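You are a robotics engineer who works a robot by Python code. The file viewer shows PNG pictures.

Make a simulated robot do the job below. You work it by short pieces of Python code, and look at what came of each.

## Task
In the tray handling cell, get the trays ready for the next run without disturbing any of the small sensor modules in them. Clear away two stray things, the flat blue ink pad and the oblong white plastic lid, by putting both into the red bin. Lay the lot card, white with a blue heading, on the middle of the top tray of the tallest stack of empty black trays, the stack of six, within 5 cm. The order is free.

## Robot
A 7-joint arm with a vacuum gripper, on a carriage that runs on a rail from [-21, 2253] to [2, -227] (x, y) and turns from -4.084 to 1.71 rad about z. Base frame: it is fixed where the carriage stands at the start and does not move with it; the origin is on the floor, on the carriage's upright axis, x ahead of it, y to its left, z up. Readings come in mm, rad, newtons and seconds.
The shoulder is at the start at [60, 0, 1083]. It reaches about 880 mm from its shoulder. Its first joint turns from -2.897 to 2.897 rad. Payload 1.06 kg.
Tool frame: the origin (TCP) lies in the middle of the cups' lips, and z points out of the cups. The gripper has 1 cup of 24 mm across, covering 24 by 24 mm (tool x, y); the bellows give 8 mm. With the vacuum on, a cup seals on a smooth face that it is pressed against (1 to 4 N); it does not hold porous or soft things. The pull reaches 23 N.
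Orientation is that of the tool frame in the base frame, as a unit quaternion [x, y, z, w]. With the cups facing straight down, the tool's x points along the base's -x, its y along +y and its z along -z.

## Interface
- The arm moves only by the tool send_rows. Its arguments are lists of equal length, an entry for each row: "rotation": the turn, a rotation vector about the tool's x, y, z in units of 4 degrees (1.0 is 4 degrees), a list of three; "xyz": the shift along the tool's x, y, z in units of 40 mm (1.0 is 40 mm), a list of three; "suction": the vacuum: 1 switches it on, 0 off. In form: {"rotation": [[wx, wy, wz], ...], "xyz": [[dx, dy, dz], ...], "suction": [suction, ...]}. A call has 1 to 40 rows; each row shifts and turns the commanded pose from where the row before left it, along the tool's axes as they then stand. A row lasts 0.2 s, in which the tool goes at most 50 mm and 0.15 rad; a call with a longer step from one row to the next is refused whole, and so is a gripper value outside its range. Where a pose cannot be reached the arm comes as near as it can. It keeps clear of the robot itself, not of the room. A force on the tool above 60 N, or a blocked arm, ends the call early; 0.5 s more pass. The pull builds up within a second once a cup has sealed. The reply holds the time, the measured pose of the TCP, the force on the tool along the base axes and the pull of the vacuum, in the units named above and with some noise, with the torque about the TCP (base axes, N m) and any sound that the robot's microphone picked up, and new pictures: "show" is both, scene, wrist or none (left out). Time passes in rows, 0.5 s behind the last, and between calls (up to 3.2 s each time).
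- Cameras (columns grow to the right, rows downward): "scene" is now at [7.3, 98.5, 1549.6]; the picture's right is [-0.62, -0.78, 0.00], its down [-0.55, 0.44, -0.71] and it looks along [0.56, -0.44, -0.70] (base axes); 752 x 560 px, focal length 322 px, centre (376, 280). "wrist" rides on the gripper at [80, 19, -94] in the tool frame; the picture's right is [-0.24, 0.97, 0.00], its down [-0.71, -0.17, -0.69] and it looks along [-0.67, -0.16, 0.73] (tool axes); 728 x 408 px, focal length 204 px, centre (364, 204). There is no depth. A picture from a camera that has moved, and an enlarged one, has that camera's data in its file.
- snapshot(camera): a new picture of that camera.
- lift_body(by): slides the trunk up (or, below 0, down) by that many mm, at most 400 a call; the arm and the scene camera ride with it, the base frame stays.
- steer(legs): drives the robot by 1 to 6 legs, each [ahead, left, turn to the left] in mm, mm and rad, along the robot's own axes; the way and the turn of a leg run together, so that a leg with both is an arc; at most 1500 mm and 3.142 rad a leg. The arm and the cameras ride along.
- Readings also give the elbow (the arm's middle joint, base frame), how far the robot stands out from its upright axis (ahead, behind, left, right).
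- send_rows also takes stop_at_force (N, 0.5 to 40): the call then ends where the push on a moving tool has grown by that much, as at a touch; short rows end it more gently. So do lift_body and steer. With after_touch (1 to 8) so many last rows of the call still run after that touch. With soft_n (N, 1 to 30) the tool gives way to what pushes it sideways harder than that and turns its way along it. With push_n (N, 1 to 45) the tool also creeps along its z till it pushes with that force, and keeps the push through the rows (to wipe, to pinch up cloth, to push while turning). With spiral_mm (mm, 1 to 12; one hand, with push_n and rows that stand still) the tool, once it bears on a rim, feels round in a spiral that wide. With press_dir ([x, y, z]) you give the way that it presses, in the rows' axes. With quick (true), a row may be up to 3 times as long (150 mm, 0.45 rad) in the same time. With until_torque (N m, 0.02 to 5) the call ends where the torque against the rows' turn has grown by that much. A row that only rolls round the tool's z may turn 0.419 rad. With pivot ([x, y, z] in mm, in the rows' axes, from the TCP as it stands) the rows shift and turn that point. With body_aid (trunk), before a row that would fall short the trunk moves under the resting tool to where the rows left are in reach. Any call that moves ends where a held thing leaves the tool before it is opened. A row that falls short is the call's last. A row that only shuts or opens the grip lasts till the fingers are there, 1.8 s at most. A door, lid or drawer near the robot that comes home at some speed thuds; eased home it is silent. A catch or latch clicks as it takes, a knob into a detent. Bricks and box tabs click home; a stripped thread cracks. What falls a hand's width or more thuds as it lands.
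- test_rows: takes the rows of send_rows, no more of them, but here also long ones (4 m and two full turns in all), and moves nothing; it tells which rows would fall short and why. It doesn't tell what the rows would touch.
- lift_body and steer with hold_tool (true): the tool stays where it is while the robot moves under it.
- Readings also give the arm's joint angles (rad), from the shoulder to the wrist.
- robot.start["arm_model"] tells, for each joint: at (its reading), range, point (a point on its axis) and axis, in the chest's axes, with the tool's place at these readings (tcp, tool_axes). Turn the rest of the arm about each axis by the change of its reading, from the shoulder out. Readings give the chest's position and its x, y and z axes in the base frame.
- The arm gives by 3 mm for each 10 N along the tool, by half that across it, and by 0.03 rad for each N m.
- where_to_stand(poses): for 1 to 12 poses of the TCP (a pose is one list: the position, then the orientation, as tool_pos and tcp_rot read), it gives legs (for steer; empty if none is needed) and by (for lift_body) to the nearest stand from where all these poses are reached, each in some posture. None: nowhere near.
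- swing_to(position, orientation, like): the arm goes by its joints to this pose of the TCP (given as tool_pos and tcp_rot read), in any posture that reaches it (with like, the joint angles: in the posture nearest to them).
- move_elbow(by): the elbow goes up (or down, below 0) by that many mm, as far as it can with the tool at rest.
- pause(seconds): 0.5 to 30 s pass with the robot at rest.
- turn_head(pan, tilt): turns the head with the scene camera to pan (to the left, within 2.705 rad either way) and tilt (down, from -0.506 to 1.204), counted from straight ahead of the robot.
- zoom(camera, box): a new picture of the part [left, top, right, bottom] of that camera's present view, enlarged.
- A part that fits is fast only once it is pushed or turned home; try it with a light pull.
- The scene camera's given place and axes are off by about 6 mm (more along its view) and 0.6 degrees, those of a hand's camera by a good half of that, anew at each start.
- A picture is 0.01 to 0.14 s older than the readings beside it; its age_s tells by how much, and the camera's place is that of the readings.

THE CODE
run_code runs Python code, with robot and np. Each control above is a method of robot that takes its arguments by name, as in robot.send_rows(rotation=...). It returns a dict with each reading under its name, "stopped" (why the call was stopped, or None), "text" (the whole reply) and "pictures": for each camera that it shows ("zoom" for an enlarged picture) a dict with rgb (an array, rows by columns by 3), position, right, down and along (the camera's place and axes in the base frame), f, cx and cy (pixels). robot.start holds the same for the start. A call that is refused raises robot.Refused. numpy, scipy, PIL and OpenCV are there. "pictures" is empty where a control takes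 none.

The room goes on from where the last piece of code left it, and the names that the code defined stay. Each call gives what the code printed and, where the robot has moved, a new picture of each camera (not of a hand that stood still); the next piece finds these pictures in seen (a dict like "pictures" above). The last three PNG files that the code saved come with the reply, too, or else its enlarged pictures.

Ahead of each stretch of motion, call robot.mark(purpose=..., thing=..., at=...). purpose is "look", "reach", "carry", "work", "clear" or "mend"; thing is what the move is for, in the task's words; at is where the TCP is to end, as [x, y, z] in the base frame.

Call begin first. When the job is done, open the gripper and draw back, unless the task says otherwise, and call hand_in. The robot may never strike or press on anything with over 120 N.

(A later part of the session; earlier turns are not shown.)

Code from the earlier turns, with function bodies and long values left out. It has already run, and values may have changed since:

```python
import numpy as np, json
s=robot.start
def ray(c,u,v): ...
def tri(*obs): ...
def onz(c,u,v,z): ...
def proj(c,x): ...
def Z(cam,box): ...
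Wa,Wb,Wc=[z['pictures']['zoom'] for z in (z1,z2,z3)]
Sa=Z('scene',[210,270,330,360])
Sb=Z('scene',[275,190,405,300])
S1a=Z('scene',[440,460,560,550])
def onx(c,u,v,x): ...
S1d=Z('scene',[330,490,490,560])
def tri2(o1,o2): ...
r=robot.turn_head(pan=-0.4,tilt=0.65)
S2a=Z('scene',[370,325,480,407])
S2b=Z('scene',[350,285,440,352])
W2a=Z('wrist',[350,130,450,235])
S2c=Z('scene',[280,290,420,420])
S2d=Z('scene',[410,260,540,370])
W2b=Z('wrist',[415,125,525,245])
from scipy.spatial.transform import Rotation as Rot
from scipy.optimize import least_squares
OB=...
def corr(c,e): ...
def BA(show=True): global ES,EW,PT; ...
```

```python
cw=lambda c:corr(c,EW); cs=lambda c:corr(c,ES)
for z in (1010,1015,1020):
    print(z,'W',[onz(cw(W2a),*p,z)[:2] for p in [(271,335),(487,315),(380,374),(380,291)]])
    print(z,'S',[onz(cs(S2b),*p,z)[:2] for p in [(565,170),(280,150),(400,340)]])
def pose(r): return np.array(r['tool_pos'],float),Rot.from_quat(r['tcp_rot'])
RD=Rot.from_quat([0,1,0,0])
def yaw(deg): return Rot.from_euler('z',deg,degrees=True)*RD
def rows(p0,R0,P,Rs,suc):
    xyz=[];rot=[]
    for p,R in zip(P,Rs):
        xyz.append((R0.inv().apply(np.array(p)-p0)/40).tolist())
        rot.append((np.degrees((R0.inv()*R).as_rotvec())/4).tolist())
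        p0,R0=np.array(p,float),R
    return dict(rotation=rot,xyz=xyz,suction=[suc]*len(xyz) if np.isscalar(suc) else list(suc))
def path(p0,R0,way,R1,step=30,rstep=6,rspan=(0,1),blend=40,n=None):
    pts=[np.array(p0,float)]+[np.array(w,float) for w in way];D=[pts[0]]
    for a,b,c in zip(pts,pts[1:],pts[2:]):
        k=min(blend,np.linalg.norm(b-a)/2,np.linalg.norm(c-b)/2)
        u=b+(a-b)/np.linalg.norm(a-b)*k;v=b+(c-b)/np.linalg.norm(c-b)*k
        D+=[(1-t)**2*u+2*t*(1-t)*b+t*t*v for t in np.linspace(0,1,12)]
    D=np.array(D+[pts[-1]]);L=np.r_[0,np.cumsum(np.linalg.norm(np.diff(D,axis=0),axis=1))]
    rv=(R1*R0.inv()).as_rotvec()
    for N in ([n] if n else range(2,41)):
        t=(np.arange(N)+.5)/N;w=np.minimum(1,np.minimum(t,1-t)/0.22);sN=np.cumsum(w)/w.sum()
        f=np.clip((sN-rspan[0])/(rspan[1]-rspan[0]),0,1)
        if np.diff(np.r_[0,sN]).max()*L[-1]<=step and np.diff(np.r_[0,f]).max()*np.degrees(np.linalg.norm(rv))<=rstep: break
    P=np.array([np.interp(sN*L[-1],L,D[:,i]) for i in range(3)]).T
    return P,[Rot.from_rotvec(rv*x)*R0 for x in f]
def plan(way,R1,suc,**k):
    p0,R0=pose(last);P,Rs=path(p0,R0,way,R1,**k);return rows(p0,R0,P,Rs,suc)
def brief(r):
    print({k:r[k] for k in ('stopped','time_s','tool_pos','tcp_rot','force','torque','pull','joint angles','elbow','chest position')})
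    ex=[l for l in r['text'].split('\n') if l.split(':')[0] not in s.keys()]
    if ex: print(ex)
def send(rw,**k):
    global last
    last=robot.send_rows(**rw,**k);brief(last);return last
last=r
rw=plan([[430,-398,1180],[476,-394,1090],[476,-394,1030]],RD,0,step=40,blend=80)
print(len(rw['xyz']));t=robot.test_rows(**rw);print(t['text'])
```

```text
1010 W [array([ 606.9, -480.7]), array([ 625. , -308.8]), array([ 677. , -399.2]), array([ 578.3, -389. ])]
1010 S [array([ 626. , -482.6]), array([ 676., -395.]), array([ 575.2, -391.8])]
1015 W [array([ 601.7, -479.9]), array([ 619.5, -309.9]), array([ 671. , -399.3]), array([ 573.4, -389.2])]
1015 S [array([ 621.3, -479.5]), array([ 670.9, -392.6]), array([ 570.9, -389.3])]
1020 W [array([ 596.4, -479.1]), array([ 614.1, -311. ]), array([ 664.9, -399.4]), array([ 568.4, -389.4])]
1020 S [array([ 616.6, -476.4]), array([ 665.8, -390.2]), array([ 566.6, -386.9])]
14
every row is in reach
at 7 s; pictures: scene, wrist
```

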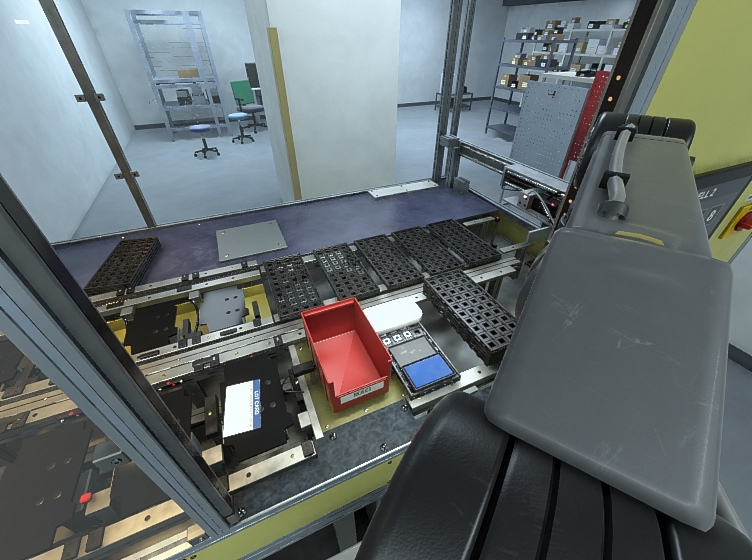

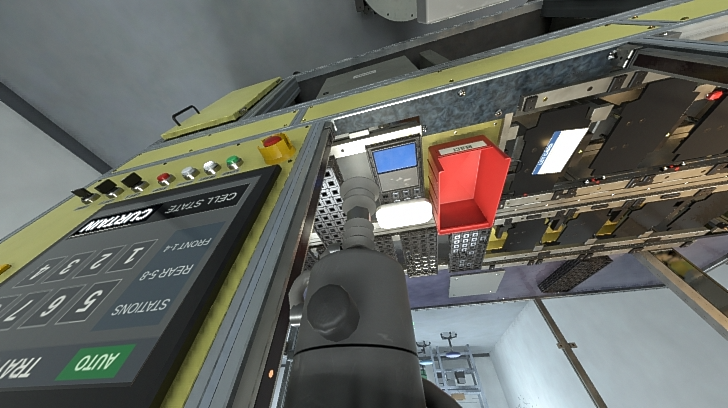

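```python
robot.mark(purpose='reach',thing='flat blue ink pad',at=[476,-394,992])
rw=plan([[430,-398,1190],[476,-394,1100],[476,-394,1045]],RD,0,step=40,blend=80)
send(rw)
```

```text
{'stopped': None, 'time_s': 9.9, 'tool_pos': [474.7, -394.1, 1048.3], 'tcp_rot': [0.002, 1.0, 0.0, 0.0], 'force': [0.6, 0.3, -0.2], 'torque': [0.0, -0.03, 0.01], 'pull': 0.2, 'joint angles': [0.737, 0.485, 0.365, 1.874, -0.229, 0.824, -0.253], 'elbow': [208.1, -315.8, 1455.5], 'chest position': [2.2, -200.9, 1178.5]}
["joints allow a turn about the tool's z of: [4.189, -3.316]"]
at 10 s; pictures: scene, wrist
```

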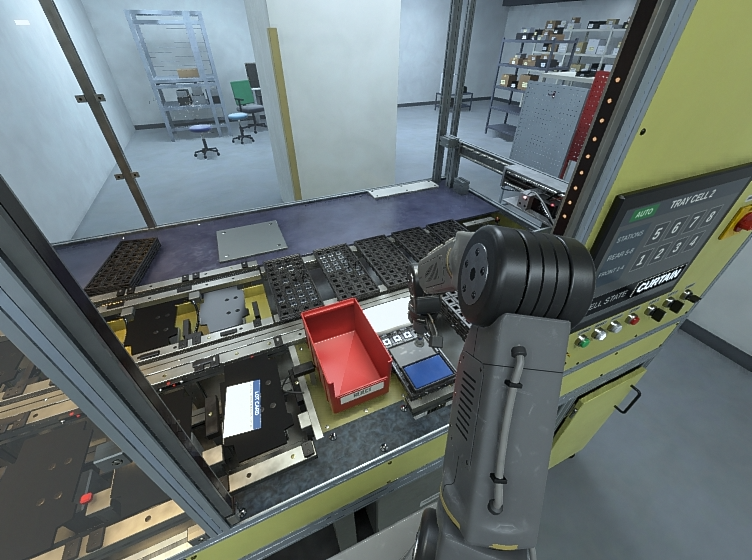

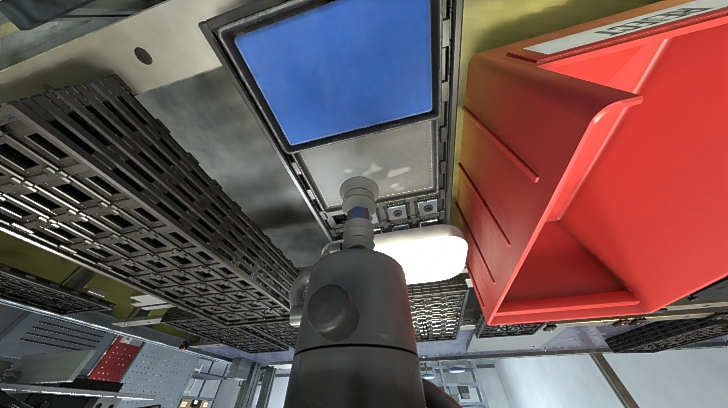

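```python
W3=seen['wrist'];S3=seen['scene']
W3a=Z('wrist',[270,100,490,240])
S3a=Z('scene',[380,240,500,380])
W3b=Z('wrist',[440,40,680,340])
```

```text
at 10 s; pictures: 045_zoom.png, 046_zoom.png, 047_zoom.png
```

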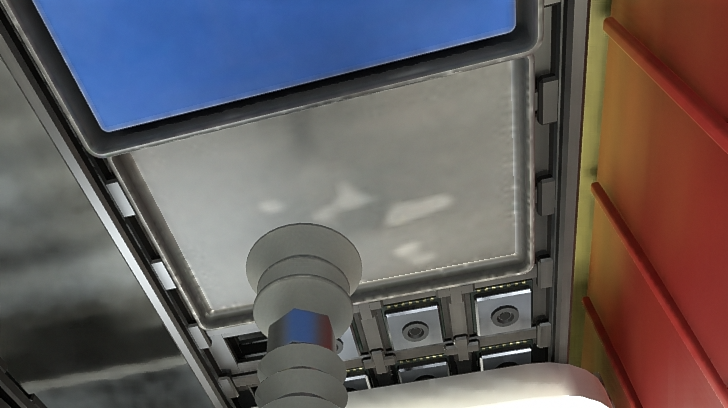

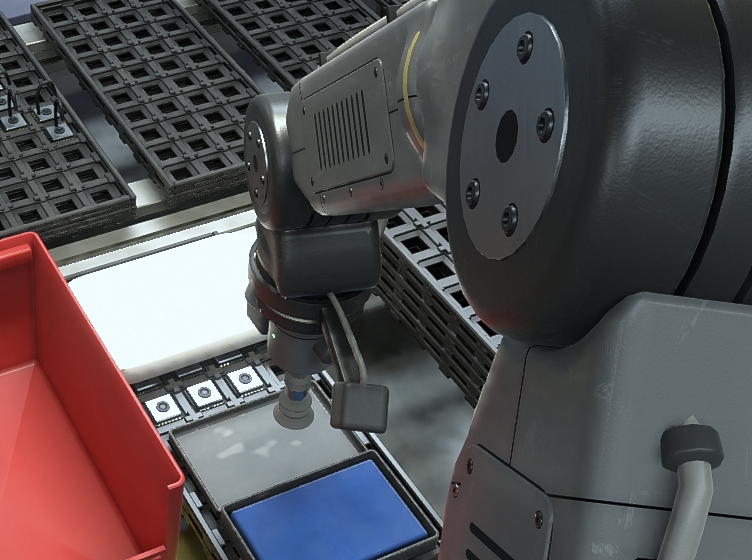

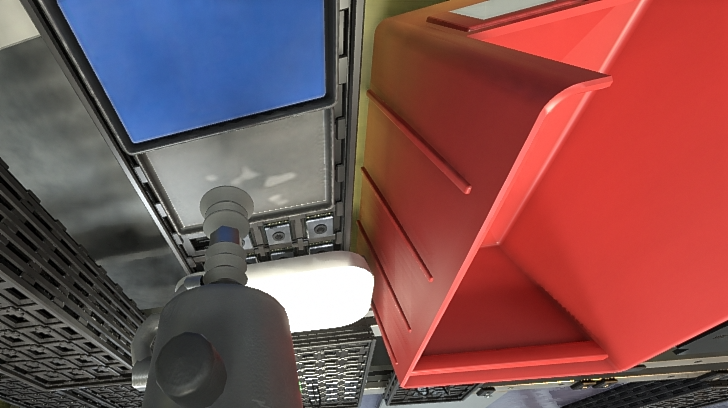

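```python
OB['pad_fr'].append(('w',W3a,106,130));OB['pad_fl'].append(('w',W3a,514,30));OB['pad_nr'].append(('w',W3,235,38))
OB['mod2'].append(('w',W3a,415,332));OB['mod3'].append(('w',W3a,505,316))
OB['plid_fr'].append(('w',W3a,204,326));OB['plid_fl'].append(('w',W3a,532,272))
OB['railscrew'].append(('w',W3,143,56));OB['tray_nr'].append(('w',W3,198,24))
OB['bin_fr'].append(('w',W3b,402,387));OB['binfloor_fl'].append(('w',W3b,498,245))
OB['base_fr']=[('w',W3a,95,155),('s',S2a,474,186),('w',W2a,275,174)]
OB['base_fl']=[('w',W3a,537,50),('s',S2a,216,283),('w',W2a,435,141)]
OB['st_fr']=OB['st_fr'][1:]
BA()
print(proj(cw(W3a),last['tool_pos']), proj(cs(S3a),last['tool_pos']))
```

```text
rms 0.5522540233851592 [-0.0023  0.0044 -0.0016 -0.0569 -1.1367 -2.9944] [-0.0044  0.0096  0.0066 -1.3106  3.8785  4.5946]
pad_nr [ 387.3 -442.5 1005.5]
pad_nl [ 386.7 -343.1 1006.6]
pad_fl [ 448.4 -343.1 1006.3]
pad_fr [ 449.6 -442.7 1004.9]
plid_fr [ 525.1 -446.  1000.3]
plid_fl [ 523.7 -338.1 1003.5]
mod1 [ 550.8 -407.5  995.5]
mod2 [ 549.4 -376.4  996.7]
mod3 [ 549.8 -345.1  995.8]
tray_nr [ 377.5 -460.3  999.9]
tray_nl [ 376.7 -325.4  998.6]
railscrew [ 379.9 -520.4  978.6]
yscrew [ 415.5 -229.8  947.1]
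farscrew [ 692.1 -518.8  977.1]
st_fl [ 705.2 -550.  1033.2]
st_fr [ 695.3 -674.4 1042.9]
st_nl [ 387.1 -548.7 1037.3]
card_f [584.3 -16.3 970.5]
card_n [457.2  -1.1 970.8]
scrA [567.7 -33.6 969.8]
scrB [501.7 -34.3 969.5]
brass [551.2 -98.2 953.1]
bin_fl [ 664.7 -154.1 1073.5]
bin_fr [ 666.6 -301.1 1071.8]
bin_nl [ 434.8 -155.7 1071.5]
bin_nr [ 436.2 -302.6 1070. ]
bin_lowr [ 432.9 -290.4 1016.5]
binfloor_fr [ 655.3 -292.9  957.9]
binfloor_fl [ 661.6 -160.3  952.7]
base_fr [ 453.5 -446.5 1008.6]
base_fl [ 453.2 -338.6 1008.1]
[317.84856844 284.19467709] [288.92840941 409.29424668]
at 10 s; pictures: none, as the robot has not moved
```

```python
send(plan([[474,-393,1012]],RD,0,step=20))
p0,R0=pose(last)
P=[[474,-393,z] for z in np.arange(p0[2]-3,986,-3)]
send(rows(p0,R0,P,[RD]*len(P),1),stop_at_force=2.5)
```

```text
{'stopped': None, 'time_s': 10.7, 'tool_pos': [476.7, -391.9, 1011.2], 'tcp_rot': [-0.002, 1.0, 0.001, 0.0], 'force': [0.0, 0.8, -0.1], 'torque': [0.0, 0.0, 0.01], 'pull': 0.0, 'joint angles': [0.709, 0.552, 0.34, 1.895, -0.262, 0.74, -0.229], 'elbow': [225.8, -326.0, 1442.7], 'chest position': [2.2, -200.9, 1178.5]}
["joints allow a turn about the tool's z of: [4.189, -3.316]"]
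{'stopped': "stopped in row 5: the force on the tool changed by as much as was asked; the commanded pose now lies on the row's line, as far along as the tool got", 'time_s': 12.2, 'tool_pos': [474.2, -393.8, 1000.0], 'tcp_rot': [0.002, 1.0, 0.0, -0.001], 'force': [1.0, -0.6, -0.5], 'torque': [0.01, 0.0, 0.06], 'pull': 22.7, 'joint angles': [0.703, 0.571, 0.326, 1.899, -0.269, 0.716, -0.22], 'elbow': [228.0, -326.4, 1438.4], 'chest position': [2.2, -201.0, 1178.4]}
["joints allow a turn about the tool's z of: [4.189, -3.316]", "stopped in row 5: the force on the tool changed by as much as was asked; the commanded pose now lies on the row's line, as far along as the tool got"]
at 12 s; pictures: scene, wrist
```

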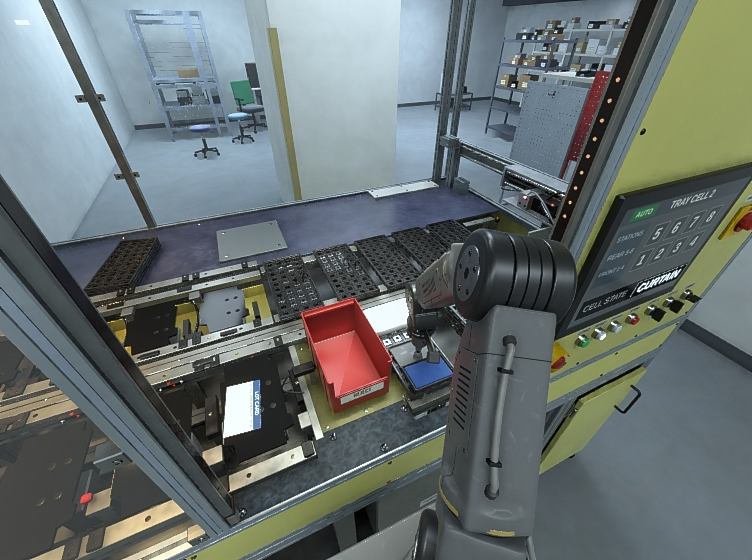

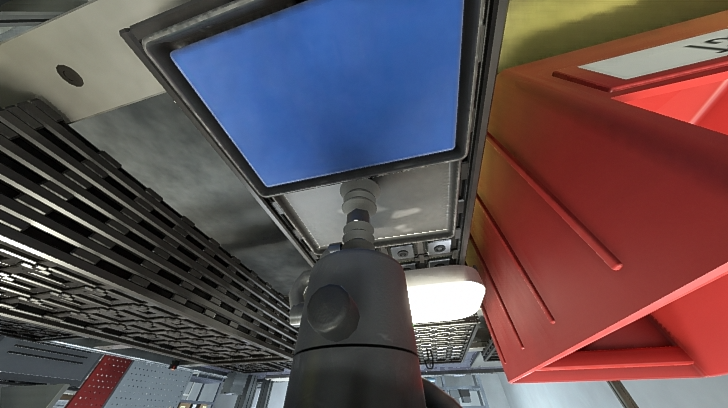

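```python
W4=seen['wrist']
robot.mark(purpose='carry',thing='flat blue ink pad',at=[565,-228,958])
p0,R0=pose(last)
P=[[p0[0],p0[1],p0[2]+d] for d in (3,9,18,32,50,70,88,100,106)]
send(rows(p0,R0,P,[R0]*len(P),1))
```

```text
{'stopped': None, 'time_s': 14.5, 'tool_pos': [473.1, -391.2, 1106.6], 'tcp_rot': [0.002, 1.0, 0.001, -0.002], 'force': [-0.1, -0.4, -0.4], 'torque': [0.04, 0.04, 0.0], 'pull': 22.9, 'joint angles': [0.745, 0.374, 0.377, 1.84, -0.164, 0.962, -0.298], 'elbow': [185.2, -298.0, 1473.7], 'chest position': [2.2, -201.0, 1178.5]}
["joints allow a turn about the tool's z of: [3.491, -3.316]"]
at 14 s; pictures: scene, wrist
```

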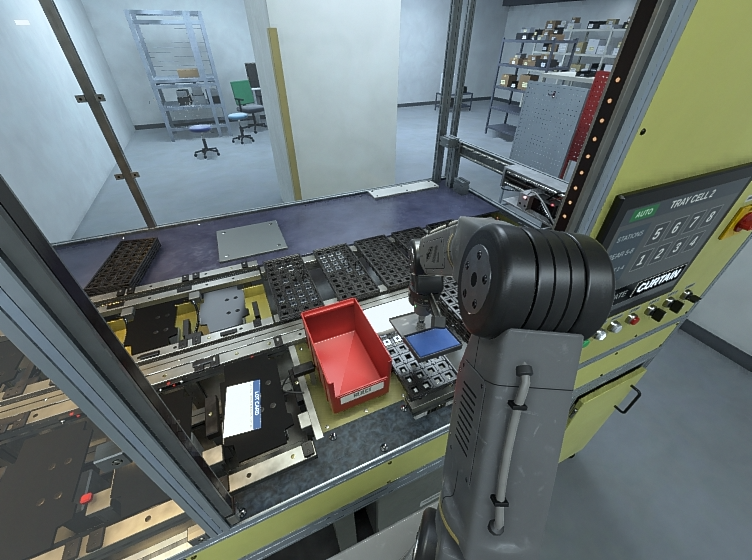

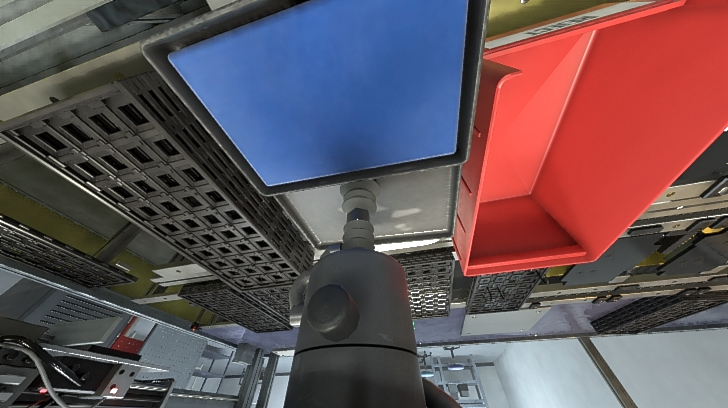

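```python
W5=seen['wrist']
W5a=Z('wrist',[0,60,330,300])
send(plan([[566,-228,1108],[566,-228,1088]],RD,1,step=28,blend=18))
S6a=Z('scene',[280,270,470,420])
```

```text
{'stopped': None, 'time_s': 16.8, 'tool_pos': [566.5, -230.1, 1088.9], 'tcp_rot': [-0.003, 1.0, -0.001, 0.002], 'force': [-0.6, 0.2, -0.8], 'torque': [0.0, 0.05, -0.03], 'pull': 23.1, 'joint angles': [0.384, 0.548, 0.435, 1.649, -0.267, 0.998, 0.134], 'elbow': [253.7, -262.9, 1443.0], 'chest position': [2.3, -201.0, 1178.0]}
["joints allow a turn about the tool's z of: [3.84, -3.665]"]
at 17 s; pictures: scene, wrist, 053_zoom.png, 055_zoom.png
```

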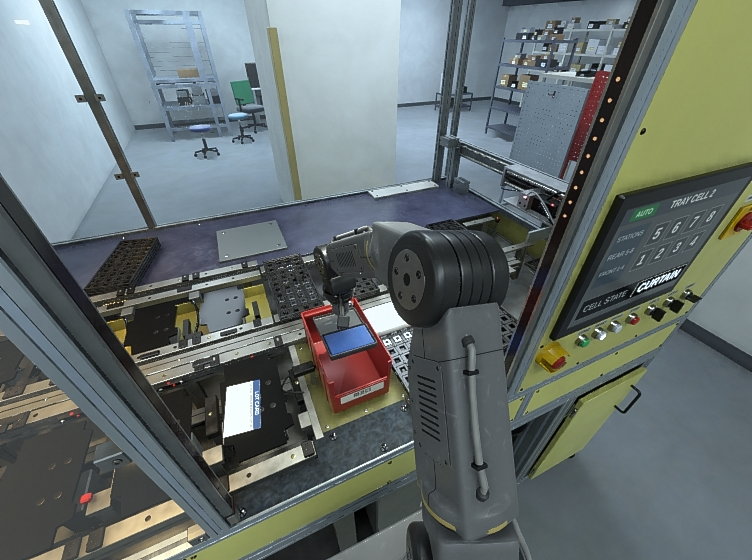

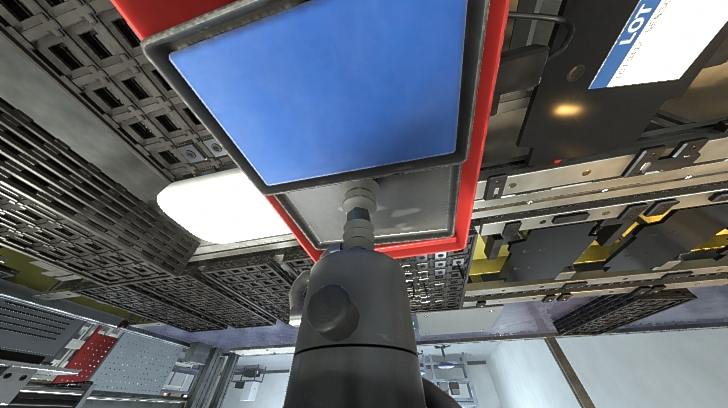

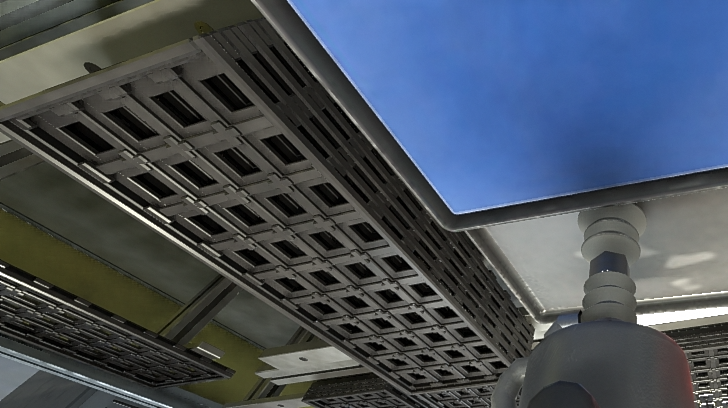

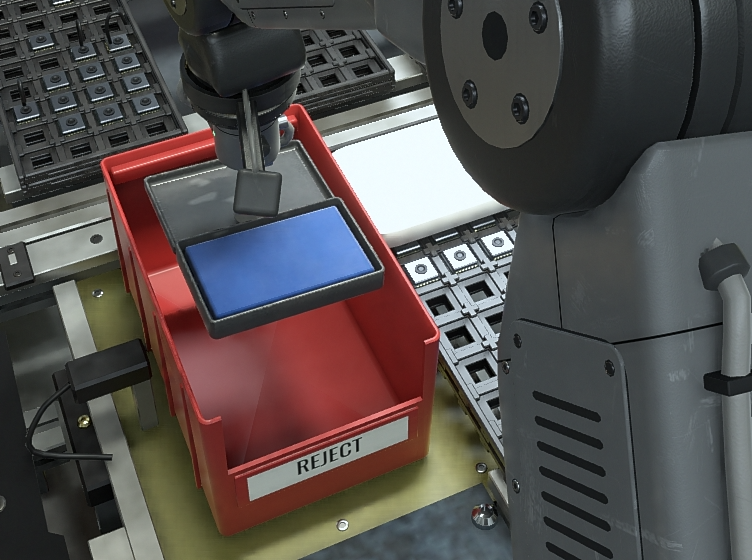

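```python
W6=seen['wrist']
W6a=Z('wrist',[140,120,340,270])
send(plan([[566,-228,968]],RD,1,step=20))
p0,R0=pose(last)
if last['stopped'] is None and abs(last['force'][2])<3:
    P=[[566,-228,z] for z in np.arange(p0[2]-4,938,-4)]
    send(rows(p0,R0,P,[RD]*len(P),1),stop_at_force=2.5)
```

```text
{'stopped': None, 'time_s': 18.8, 'tool_pos': [565.5, -227.3, 968.5], 'tcp_rot': [0.002, 1.0, -0.001, 0.001], 'force': [0.1, -0.6, -2.4], 'torque': [-0.02, 0.03, -0.02], 'pull': 22.7, 'joint angles': [0.309, 0.752, 0.344, 1.696, -0.347, 0.754, 0.204], 'elbow': [308.2, -270.1, 1396.6], 'chest position': [2.2, -200.9, 1178.0]}
["joints allow a turn about the tool's z of: [3.84, -3.665]"]
{'stopped': "stopped in row 4: the force on the tool changed by as much as was asked; the commanded pose now lies on the row's line, as far along as the tool got", 'time_s': 20.2, 'tool_pos': [565.6, -228.4, 959.0], 'tcp_rot': [-0.002, 1.0, -0.003, 0.001], 'force': [0.0, -0.1, 0.3], 'torque': [-0.05, -0.07, -0.03], 'pull': 22.9, 'joint angles': [0.302, 0.768, 0.333, 1.698, -0.358, 0.73, 0.204], 'elbow': [308.4, -267.5, 1391.1], 'chest position': [0.8, -201.5, 1176.1]}
["joints allow a turn about the tool's z of: [3.84, -3.665]", "stopped in row 4: the force on the tool changed by as much as was asked; the commanded pose now lies on the row's line, as far along as the tool got"]
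at 20 s; pictures: scene, wrist, 057_zoom.png
```

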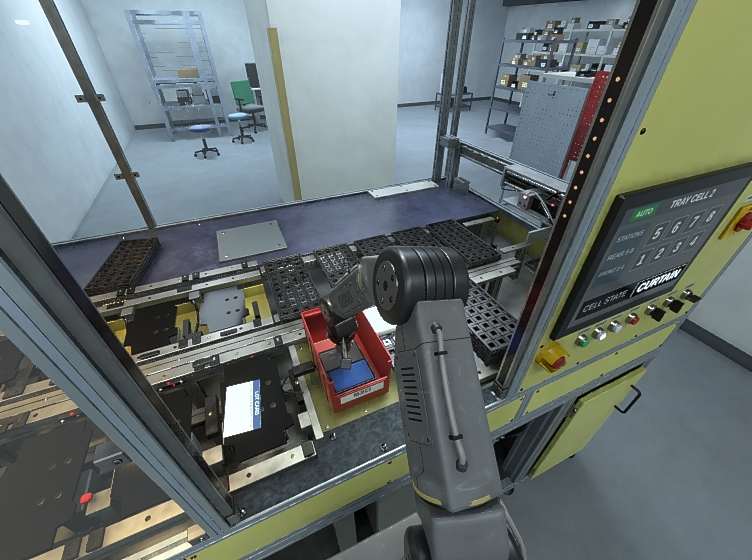

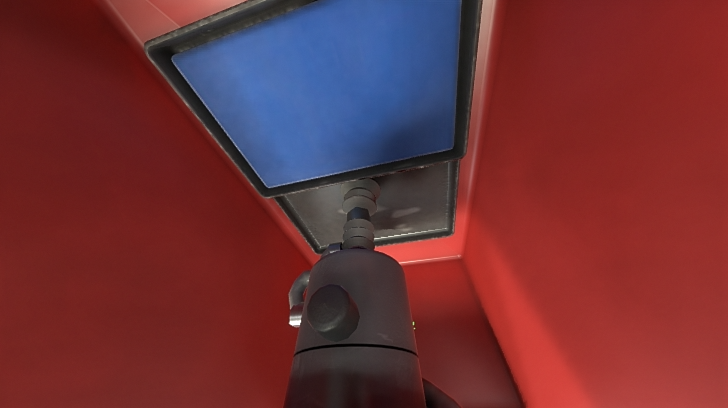

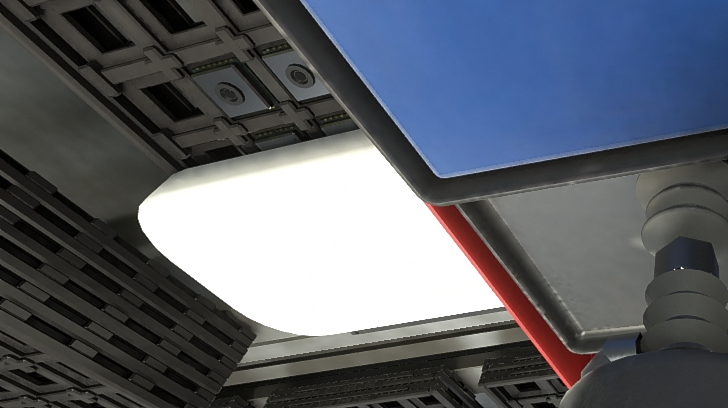

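```python
for z in (1010,1015,1020):
    print(z,'W2',[onz(cw(W2a),*p,z)[:2] for p in [(273,345),(487,320),(380,374),(380,291)]])
    print(z,'W6',[onz(cw(W6a),*p,z)[:2] for p in [(190,280),(420,321),(280,165)]])
    print(z,'S',[onz(cs(S2b),*p,z)[:2] for p in [(565,170),(280,150),(400,340)]])
last_keep=last
rw=plan([[566,-228,1115],[620,-393,1115],[620,-393,1040]],yaw(90),0,step=32,rstep=7.5,rspan=(0.25,0.92),blend=45)
print(len(rw['xyz']),robot.test_rows(**rw)['text'])
p0,R0=pose(last);P,Rs=path(p0,R0,[[566,-228,1115],[620,-393,1115],[620,-393,1040]],yaw(90),step=32,rstep=7.5,rspan=(0.25,0.92),blend=45)
for p,R in zip(P,Rs): print(p.round(),(p+R.apply([80,19,-94])).round())
```

```text
1010 W2 [array([ 620.8, -480.8]), array([ 632.7, -307.7]), array([ 679. , -398.3]), array([ 579.8, -388.1])]
1010 W6 [array([ 619.7, -488.2]), array([ 672.9, -401.2]), array([ 571.9, -397.3])]
1010 S [array([ 627.5, -482.5]), array([ 677.5, -394.8]), array([ 576.5, -391.5])]
1015 W2 [array([ 615.4, -480. ]), array([ 627.1, -308.8]), array([ 673. , -398.4]), array([ 574.8, -388.4])]
1015 W6 [array([ 615.7, -480.1]), array([ 667.4, -395.6]), array([ 569.3, -391.9])]
1015 S [array([ 622.8, -479.4]), array([ 672.4, -392.4]), array([ 572.2, -389.1])]
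1020 W2 [array([ 610. , -479.2]), array([ 621.6, -310. ]), array([ 666.9, -398.5]), array([ 569.9, -388.6])]
1020 W6 [array([ 611.7, -472. ]), array([ 661.8, -390. ]), array([ 566.7, -386.4])]
1020 S [array([ 618.1, -476.2]), array([ 667.3, -389.9]), array([ 567.9, -386.7])]
23 every row is in reach
[ 566. -228.  961.] [ 485. -209. 1055.]
[ 566. -228.  967.] [ 485. -209. 1061.]
[ 566. -228.  978.] [ 485. -209. 1071.]
[ 566. -228.  992.] [ 485. -209. 1086.]
[ 566. -228. 1010.] [ 485. -209. 1104.]
[ 566. -228. 1031.] [ 486. -209. 1125.]
[ 566. -228. 1052.] [ 486. -209. 1146.]
[ 566. -228. 1073.] [ 484. -219. 1167.]
[ 567. -232. 1093.] [ 485. -234. 1187.]
[ 571. -245. 1109.] [ 490. -257. 1202.]
[ 578. -263. 1115.] [ 499. -287. 1209.]
[ 584. -283. 1115.] [ 509. -317. 1209.]
[ 591. -303. 1115.] [ 520. -346. 1209.]
[ 597. -323. 1115.] [ 533. -374. 1209.]
[ 604. -343. 1115.] [ 547. -402. 1209.]
[ 610. -362. 1115.] [ 561. -429. 1209.]
[ 616. -381. 1108.] [ 577. -453. 1202.]
[ 619. -391. 1091.] [ 590. -468. 1185.]
[ 620. -393. 1073.] [ 599. -473. 1167.]
[ 620. -393. 1059.] [ 601. -473. 1153.]
[ 620. -393. 1048.] [ 601. -473. 1142.]
[ 620. -393. 1042.] [ 601. -473. 1136.]
[ 620. -393. 1040.] [ 601. -473. 1134.]
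at 20 s; pictures: scene, wrist
```

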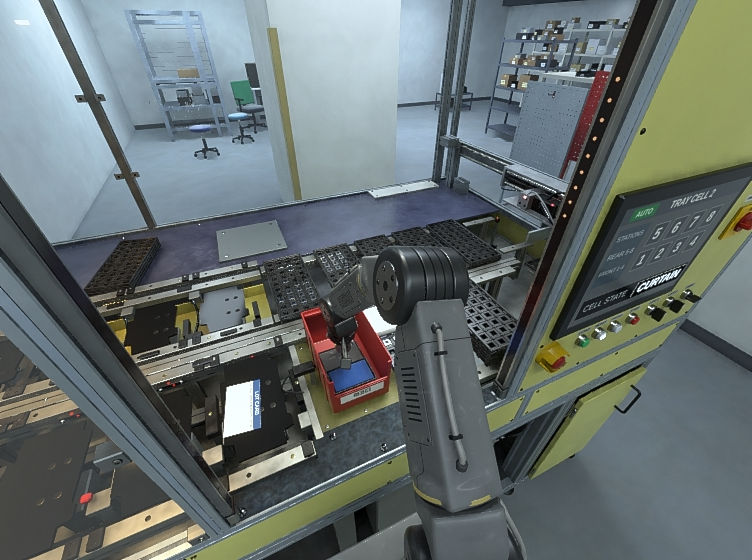

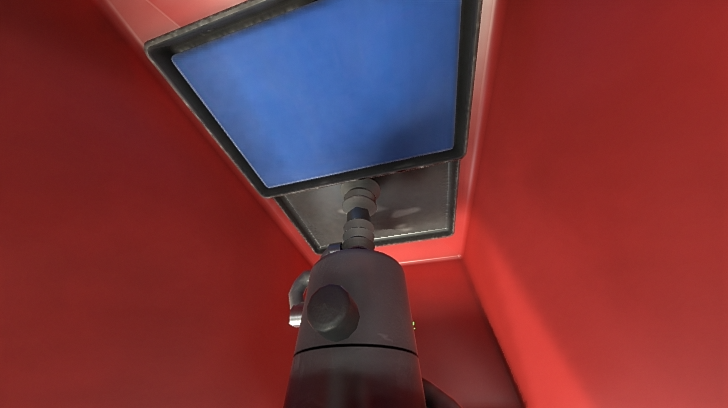

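```python
robot.mark(purpose='clear',thing='flat blue ink pad',at=[566,-228,959])
send(dict(rotation=[[0,0,0]]*2,xyz=[[0,0,0]]*2,suction=[0,0]))
if last['pull']<1:
    robot.mark(purpose='reach',thing='oblong white plastic lid',at=[620,-394,1016])
    send(plan([[566,-228,1115],[620,-394,1115],[620,-394,1034]],yaw(90),0,step=32,rstep=7.5,rspan=(0.25,0.92),blend=45))
    S7a=Z('scene',[280,270,470,420])
```

```text
{'stopped': None, 'time_s': 21.1, 'tool_pos': [565.6, -228.4, 959.0], 'tcp_rot': [-0.002, 1.0, -0.002, -0.001], 'force': [0.2, 0.0, -0.9], 'torque': [-0.01, 0.03, 0.0], 'pull': 0.1, 'joint angles': [0.305, 0.773, 0.337, 1.691, -0.353, 0.742, 0.201], 'elbow': [312.5, -265.4, 1390.3], 'chest position': [0.8, -201.5, 1176.2]}
['mean force: [-0.03, 0.17, 0.32]', "joints allow a turn about the tool's z of: [3.84, -3.665]"]
{'stopped': None, 'time_s': 25.9, 'tool_pos': [619.1, -395.3, 1032.5], 'tcp_rot': [-0.707, 0.707, 0.002, 0.003], 'force': [0.1, 0.7, -0.2], 'torque': [0.0, 0.0, -0.01], 'pull': 0.3, 'joint angles': [0.695, 0.93, 0.627, 1.255, -0.541, 1.124, -1.602], 'elbow': [291.1, -364.9, 1352.1], 'chest position': [0.9, -201.6, 1176.2]}
["joints allow a turn about the tool's z of: [5.236, -1.571]"]
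at 26 s; pictures: scene, wrist, 065_zoom.png
```

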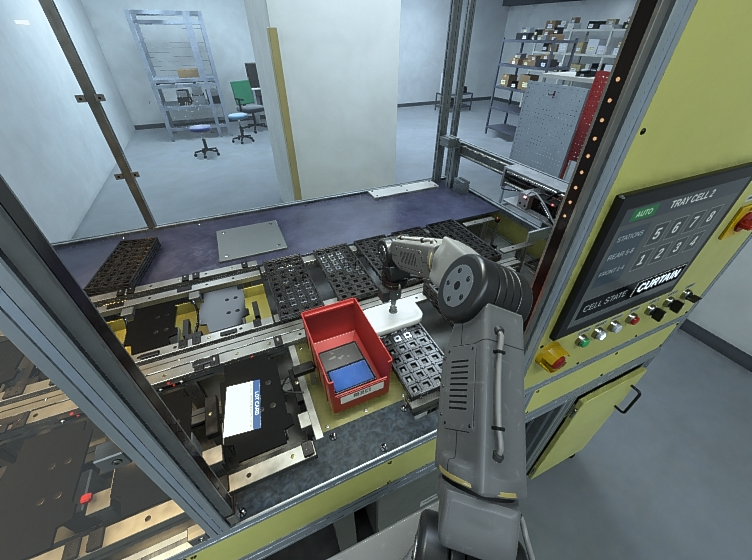

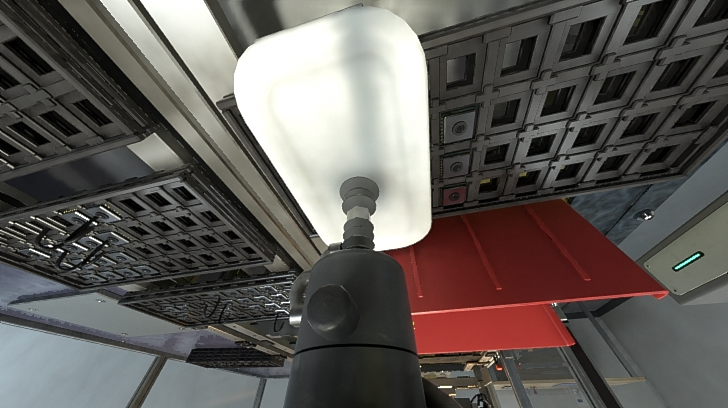

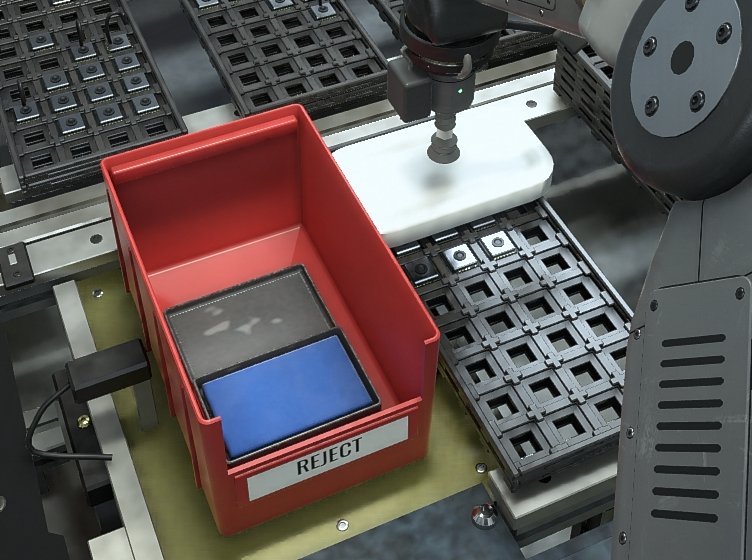

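```python
W7=seen['wrist']
print([onz(cw(W7),*p,1012)[:2] for p in [(430,140),(270,160),(310,22),(395,249)]])
p0,R0=pose(last)
P=[[620,-394,z] for z in np.arange(p0[2]-3,1002,-3)]
send(rows(p0,R0,P,[yaw(90)]*len(P),1),stop_at_force=2.5)
```

```text
[array([ 572.9, -412.8]), array([ 674. , -423.1]), array([ 621.4, -479.1]), array([ 608.4, -302.7])]
{'stopped': "stopped in row 7: the force on the tool changed by as much as was asked; the commanded pose now lies on the row's line, as far along as the tool got", 'time_s': 27.9, 'tool_pos': [619.9, -392.0, 1014.8], 'tcp_rot': [-0.706, 0.708, 0.0, -0.001], 'force': [0.2, 0.2, 0.8], 'torque': [0.0, 0.01, -0.04], 'pull': 22.7, 'joint angles': [0.679, 0.951, 0.609, 1.262, -0.555, 1.096, -1.588], 'elbow': [295.5, -366.2, 1346.6], 'chest position': [0.9, -201.5, 1176.2]}
["joints allow a turn about the tool's z of: [5.236, -1.571]", "stopped in row 7: the force on the tool changed by as much as was asked; the commanded pose now lies on the row's line, as far along as the tool got"]
at 28 s; pictures: scene, wrist
```

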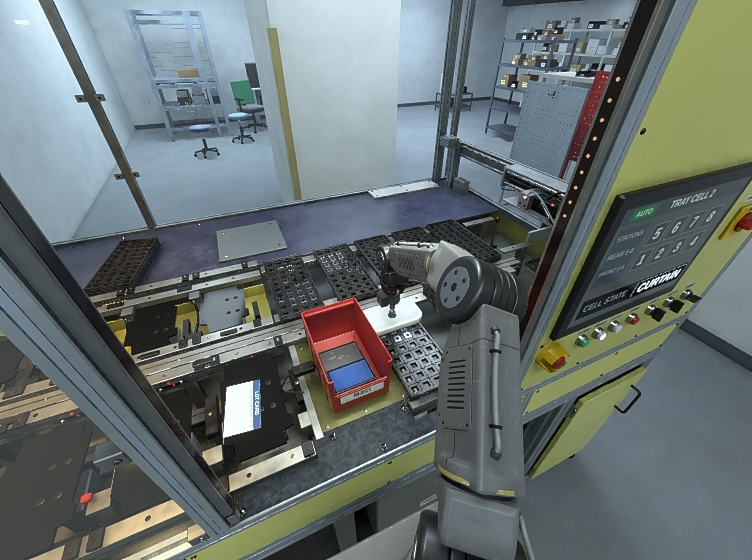

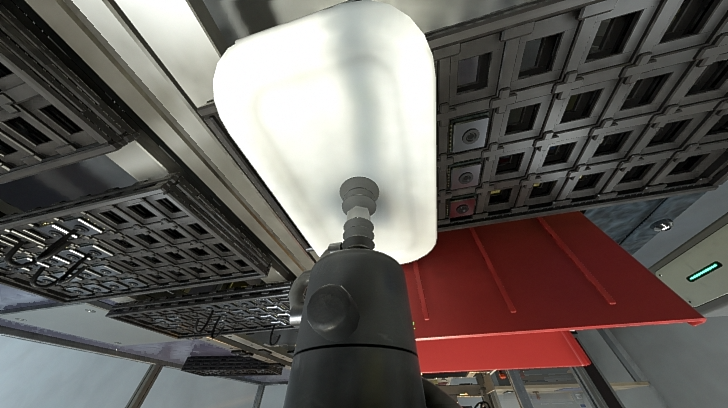

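```python
W8=seen['wrist']
print([onz(cw(W8),*p,1014)[:2] for p in [(437,100),(437,220),(240,150),(300,235),(310,15),(410,263)]])
robot.mark(purpose='carry',thing='oblong white plastic lid',at=[548,-228,990])
p0,R0=pose(last)
P=[[p0[0]+dx,p0[1]+dy,p0[2]+d] for dx,dy,d in ((0,0,3),(0,0,8),(0,-2,16),(0,-7,28),(0,-11,44),(0,-12,62),(0,-12,80),(0,-12,94),(0,-12,102))]
send(rows(p0,R0,P,[R0]*len(P),1))
rw=plan([[590,-330,1125],[548,-228,1122],[548,-228,1100]],RD,1,step=26,rstep=7,rspan=(0,0.92),blend=22)
print(len(rw['xyz']),robot.test_rows(**rw)['text'])
```

```text
[array([ 575.4, -439.1]), array([ 575. , -357.6]), array([ 675.8, -438.4]), array([ 677. , -365.1]), array([ 618.9, -478. ]), array([ 598.5, -303.9])]
{'stopped': None, 'time_s': 30.1, 'tool_pos': [621.3, -403.5, 1118.2], 'tcp_rot': [-0.706, 0.708, 0.0, -0.001], 'force': [0.5, 0.3, -0.6], 'torque': [0.01, 0.01, -0.03], 'pull': 22.3, 'joint angles': [0.695, 0.84, 0.648, 1.145, -0.485, 1.306, -1.66], 'elbow': [278.6, -354.1, 1376.8], 'chest position': [0.9, -201.6, 1176.2]}
["joints allow a turn about the tool's z of: [5.061, -1.571]"]
18 every row is in reach
at 30 s; pictures: scene, wrist
```

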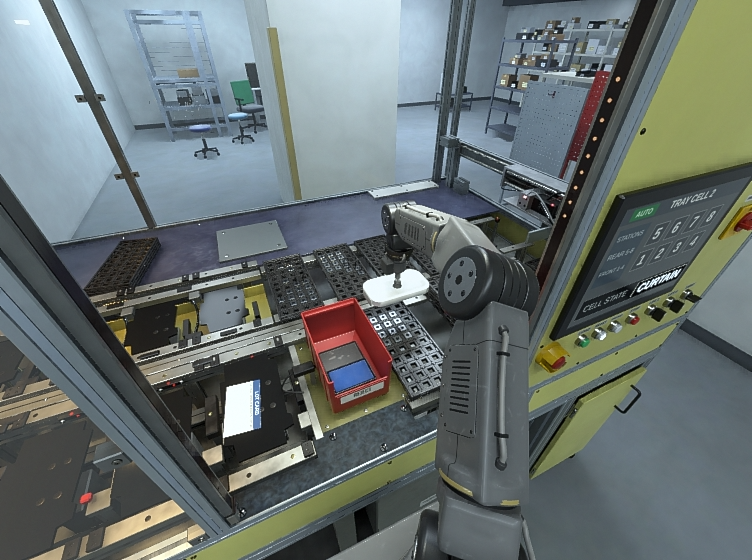

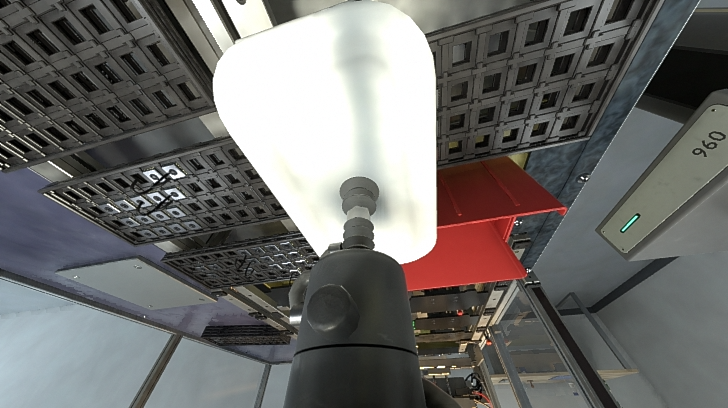

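```python
send(plan([[590,-330,1125],[545,-224,1122],[545,-224,1102]],RD,1,step=26,rstep=7,rspan=(0,0.92),blend=22))
S9a=Z('scene',[280,270,470,420])
```

```text
{'stopped': None, 'time_s': 34.0, 'tool_pos': [543.3, -223.7, 1100.8], 'tcp_rot': [-0.003, 1.0, 0.0, 0.001], 'force': [0.4, 0.0, 0.2], 'torque': [0.04, 0.01, 0.02], 'pull': 22.4, 'joint angles': [0.38, 0.464, 0.422, 1.73, -0.218, 0.991, 0.117], 'elbow': [232.0, -255.7, 1459.1], 'chest position': [1.0, -201.5, 1176.0]}
["joints allow a turn about the tool's z of: [3.142, -3.665]"]
at 34 s; pictures: scene, wrist, 073_zoom.png
```

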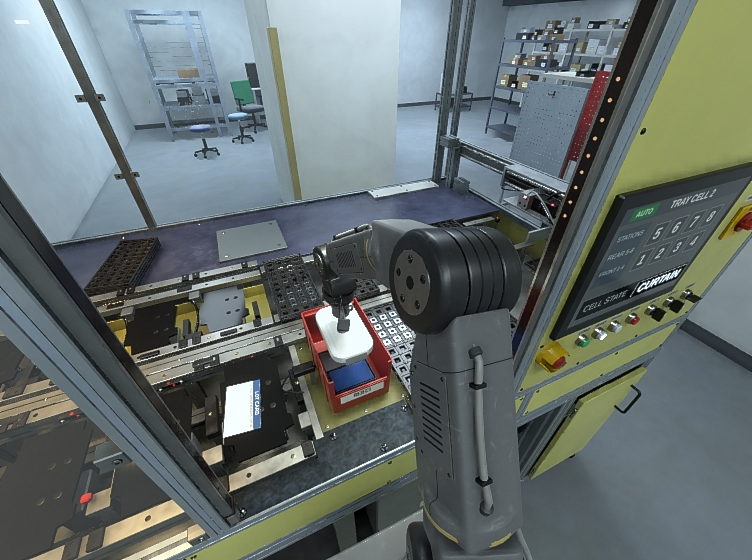

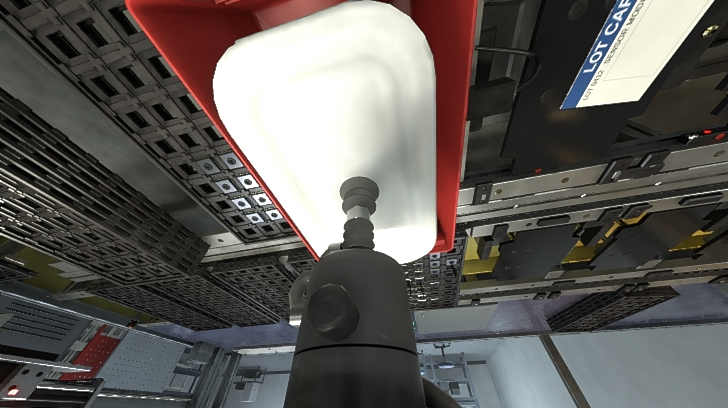

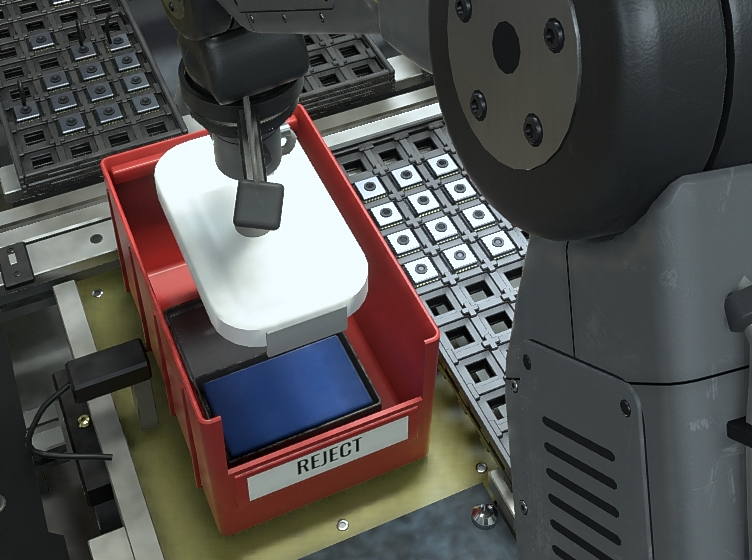

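```python
W9=seen['wrist']
send(plan([[546,-224,1000]],RD,1,step=20))
p0,R0=pose(last)
if last['stopped'] is None and last['force'][2]<2:
    P=[[546,-224,z] for z in np.arange(p0[2]-4,964,-4)]
    send(rows(p0,R0,P,[RD]*len(P),1),stop_at_force=2.5)
```

```text
{'stopped': None, 'time_s': 35.8, 'tool_pos': [547.4, -224.0, 1000.9], 'tcp_rot': [0.003, 1.0, 0.001, 0.001], 'force': [0.6, 0.5, -0.2], 'torque': [0.01, 0.0, 0.01], 'pull': 22.7, 'joint angles': [0.321, 0.641, 0.351, 1.77, -0.291, 0.78, 0.176], 'elbow': [281.3, -261.6, 1423.6], 'chest position': [0.9, -201.6, 1176.0]}
["joints allow a turn about the tool's z of: [3.84, -3.665]"]
{'stopped': "stopped in row 6: the force on the tool changed by as much as was asked; the commanded pose now lies on the row's line, as far along as the tool got", 'time_s': 37.6, 'tool_pos': [545.4, -224.5, 982.9], 'tcp_rot': [-0.002, 1.0, -0.004, -0.001], 'force': [0.0, 0.1, 0.7], 'torque': [0.0, 0.01, -0.03], 'pull': 23.3, 'joint angles': [0.305, 0.672, 0.332, 1.784, -0.312, 0.74, 0.187], 'elbow': [286.8, -257.7, 1416.7], 'chest position': [0.8, -201.5, 1176.0]}
["joints allow a turn about the tool's z of: [3.84, -3.665]", "stopped in row 6: the force on the tool changed by as much as was asked; the commanded pose now lies on the row's line, as far along as the tool got"]
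at 38 s; pictures: scene, wrist
```

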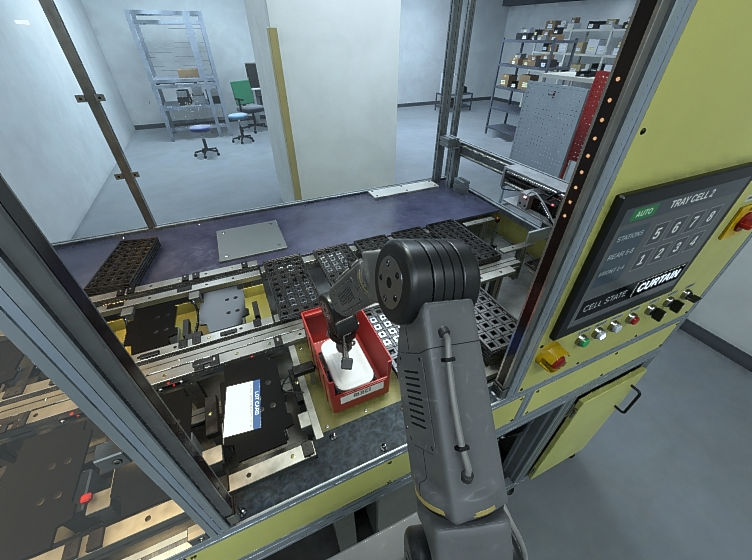

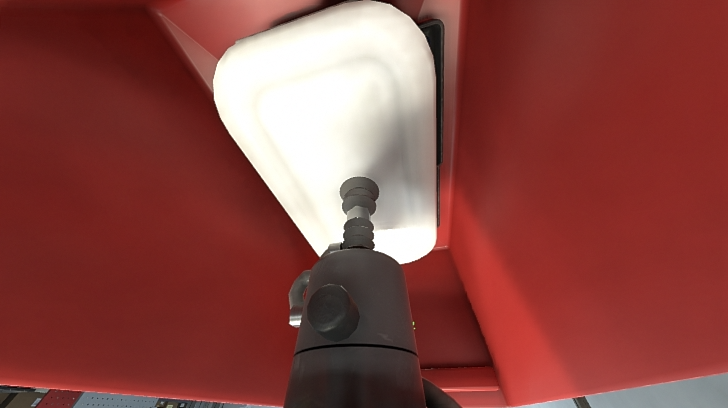

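```python
AM=s['arm_model'];q0=np.array(AM['at']);PTS=np.array(AM['point']);AX=np.array(AM['axis']);AX/=np.linalg.norm(AX,axis=1)[:,None]
def fk(q,chest=(0.9,-201.5,1176)):
    R=np.eye(3);t=np.zeros(3);J=[];A=[]
    for i in range(7):
        J.append(R@PTS[i]+t);A.append(R@AX[i])
        Ri=Rot.from_rotvec(AX[i]*(q[i]-q0[i])).as_matrix()
        t=t+R@(PTS[i]-Ri@PTS[i]);R=R@Ri
    c=np.array(chest)
    return R@np.array(AM['tcp'])+t+c,R@np.array(AM['tool_axes']).T,np.array(J)+c,np.array(A)
def jac(q):
    p,R,J,A=fk(q);return np.vstack([np.cross(A,p-J).T/1000,A.T])
def swivel(q):
    p,R,J,A=fk(q);S,E,W=J[1],J[3],J[5];u=(W-S)/np.linalg.norm(W-S)
    up=np.array([0,0,1.])-u*u[2];up/=np.linalg.norm(up);left=np.cross(up,u);e=E-S
    return np.degrees(np.arctan2(e@left,e@up)),e@left
QS=[[1.075,-0.318,0.089,1.841,0.028,1.616,-0.99],[0.737,0.485,0.365,1.874,-0.229,0.824,-0.253],[0.709,0.552,0.34,1.895,-0.262,0.74,-0.229],[0.703,0.571,0.326,1.899,-0.269,0.716,-0.22],[0.745,0.374,0.377,1.84,-0.164,0.962,-0.298],[0.384,0.548,0.435,1.649,-0.267,0.998,0.134],[0.309,0.752,0.344,1.696,-0.347,0.754,0.204],[0.305,0.773,0.337,1.691,-0.353,0.742,0.201],[0.695,0.93,0.627,1.255,-0.541,1.124,-1.602],[0.679,0.951,0.609,1.262,-0.555,1.096,-1.588],[0.695,0.84,0.648,1.145,-0.485,1.306,-1.66],[0.38,0.464,0.422,1.73,-0.218,0.991,0.117],[0.321,0.641,0.351,1.77,-0.291,0.78,0.176],[0.305,0.672,0.332,1.784,-0.312,0.74,0.187]]
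for q in QS:
    p,R,J,A=fk(q);n=np.linalg.svd(jac(q))[2][-1];n*=np.sign(n[2])
    print(p.round(),J[3].round(),np.round(swivel(q),1),n.round(2),round(n@(np.array(q)-q0),3))
print('card',[onz(cw(Wc),*p,970.5) for p in [(277,295),(328,102),(483,87),(412,284)]])
print('card',[onz(cw(W9),*p,970.5) for p in [(560,109),(637,100)]])
for z in (1033,1036,1039): print('stack',[onz(cw(W5a),*p,z)[:2] for p in [(192,38),(0,123),(528,357)]],[onz(cs(S2d),*p,z)[:2] for p in [(462,462),(117,95),(299,44)]])
```

```text
[ 222. -428. 1357.] [  31. -140. 1502.] [ 2.7 11.6] [ 0.77 -0.02  0.56  0.    0.18  0.01 -0.23] 0.002
[ 475. -394. 1045.] [ 207. -316. 1453.] [ -9.7 -42.3] [ 0.53  0.09  0.65  0.   -0.42  0.06  0.33] 0.358
[ 475. -391. 1009.] [ 223. -325. 1440.] [-10.1 -44.5] [ 0.49  0.09  0.61  0.   -0.48  0.07  0.38] 0.387
[ 473. -393.  998.] [ 228. -327. 1436.] [-10.  -44.1] [ 0.49  0.09  0.59  0.   -0.5   0.07  0.39] 0.392
[ 472. -390. 1104.] [ 183. -295. 1472.] [ -8.  -34.6] [ 0.58  0.08  0.7   0.   -0.32  0.04  0.26] 0.268
[ 565. -230. 1087.] [ 253. -262. 1441.] [-13.  -50.3] [ 0.49  0.12  0.67  0.   -0.43  0.07  0.31] 0.395
[ 565. -226.  967.] [ 305. -266. 1394.] [-13.3 -53. ] [ 0.42  0.1   0.57  0.   -0.57  0.1   0.4 ] 0.498
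[ 565. -227.  957.] [ 309. -267. 1389.] [-13.4 -53. ] [ 0.41  0.1   0.56  0.   -0.57  0.1   0.41] 0.504
[ 619. -394. 1031.] [ 293. -366. 1350.] [-28.2 -79.9] [ 0.33  0.19  0.64  0.   -0.58  0.16  0.3 ] 0.459
[ 620. -391. 1014.] [ 298. -365. 1344.] [-27.8 -79.5] [ 0.33  0.19  0.63  0.   -0.58  0.17  0.3 ] 0.444
[ 620. -402. 1117.] [ 280. -355. 1375.] [-27.5 -70.5] [ 0.33  0.19  0.68  0.   -0.54  0.14  0.27] 0.471
[ 543. -223. 1100.] [ 232. -254. 1457.] [-10.9 -44.3] [ 0.53  0.11  0.69  0.   -0.38  0.05  0.29] 0.299
[ 548. -223. 1001.] [ 279. -261. 1421.] [-11.9 -49.2] [ 0.46  0.1   0.6   0.   -0.52  0.08  0.38] 0.414
[ 544. -223.  982.] [ 287. -260. 1414.] [-11.7 -48.9] [ 0.45  0.1   0.58  0.   -0.54  0.09  0.4 ] 0.43
card [array([583.8, -16.7, 970.5]), array([457.4,  -1.3, 970.5]), array([466.8,  74.3, 970.5]), array([593.7,  60.4, 970.5])]
card [array([583.5, -16.7, 970.5]), array([592. ,  58.2, 970.5])]
stack [array([ 384.3, -556.8]), array([ 391.2, -689.4]), array([ 667.7, -526.2])] [array([ 388.8, -552. ]), array([ 707.1, -549.1]), array([ 707.1, -684.4])]
stack [array([ 384.5, -553.4]), array([ 391.2, -683.7]), array([ 662.8, -523.5])] [array([ 387.1, -549.7]), array([ 703.8, -546.8]), array([ 703.8, -681.5])]
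stack [array([ 384.6, -550.1]), array([ 391.2, -678.1]), array([ 657.8, -520.7])] [array([ 385.3, -547.4]), array([ 700.5, -544.5]), array([ 700.5, -678.6])]
at 38 s; pictures: none, as the robot has not moved
```

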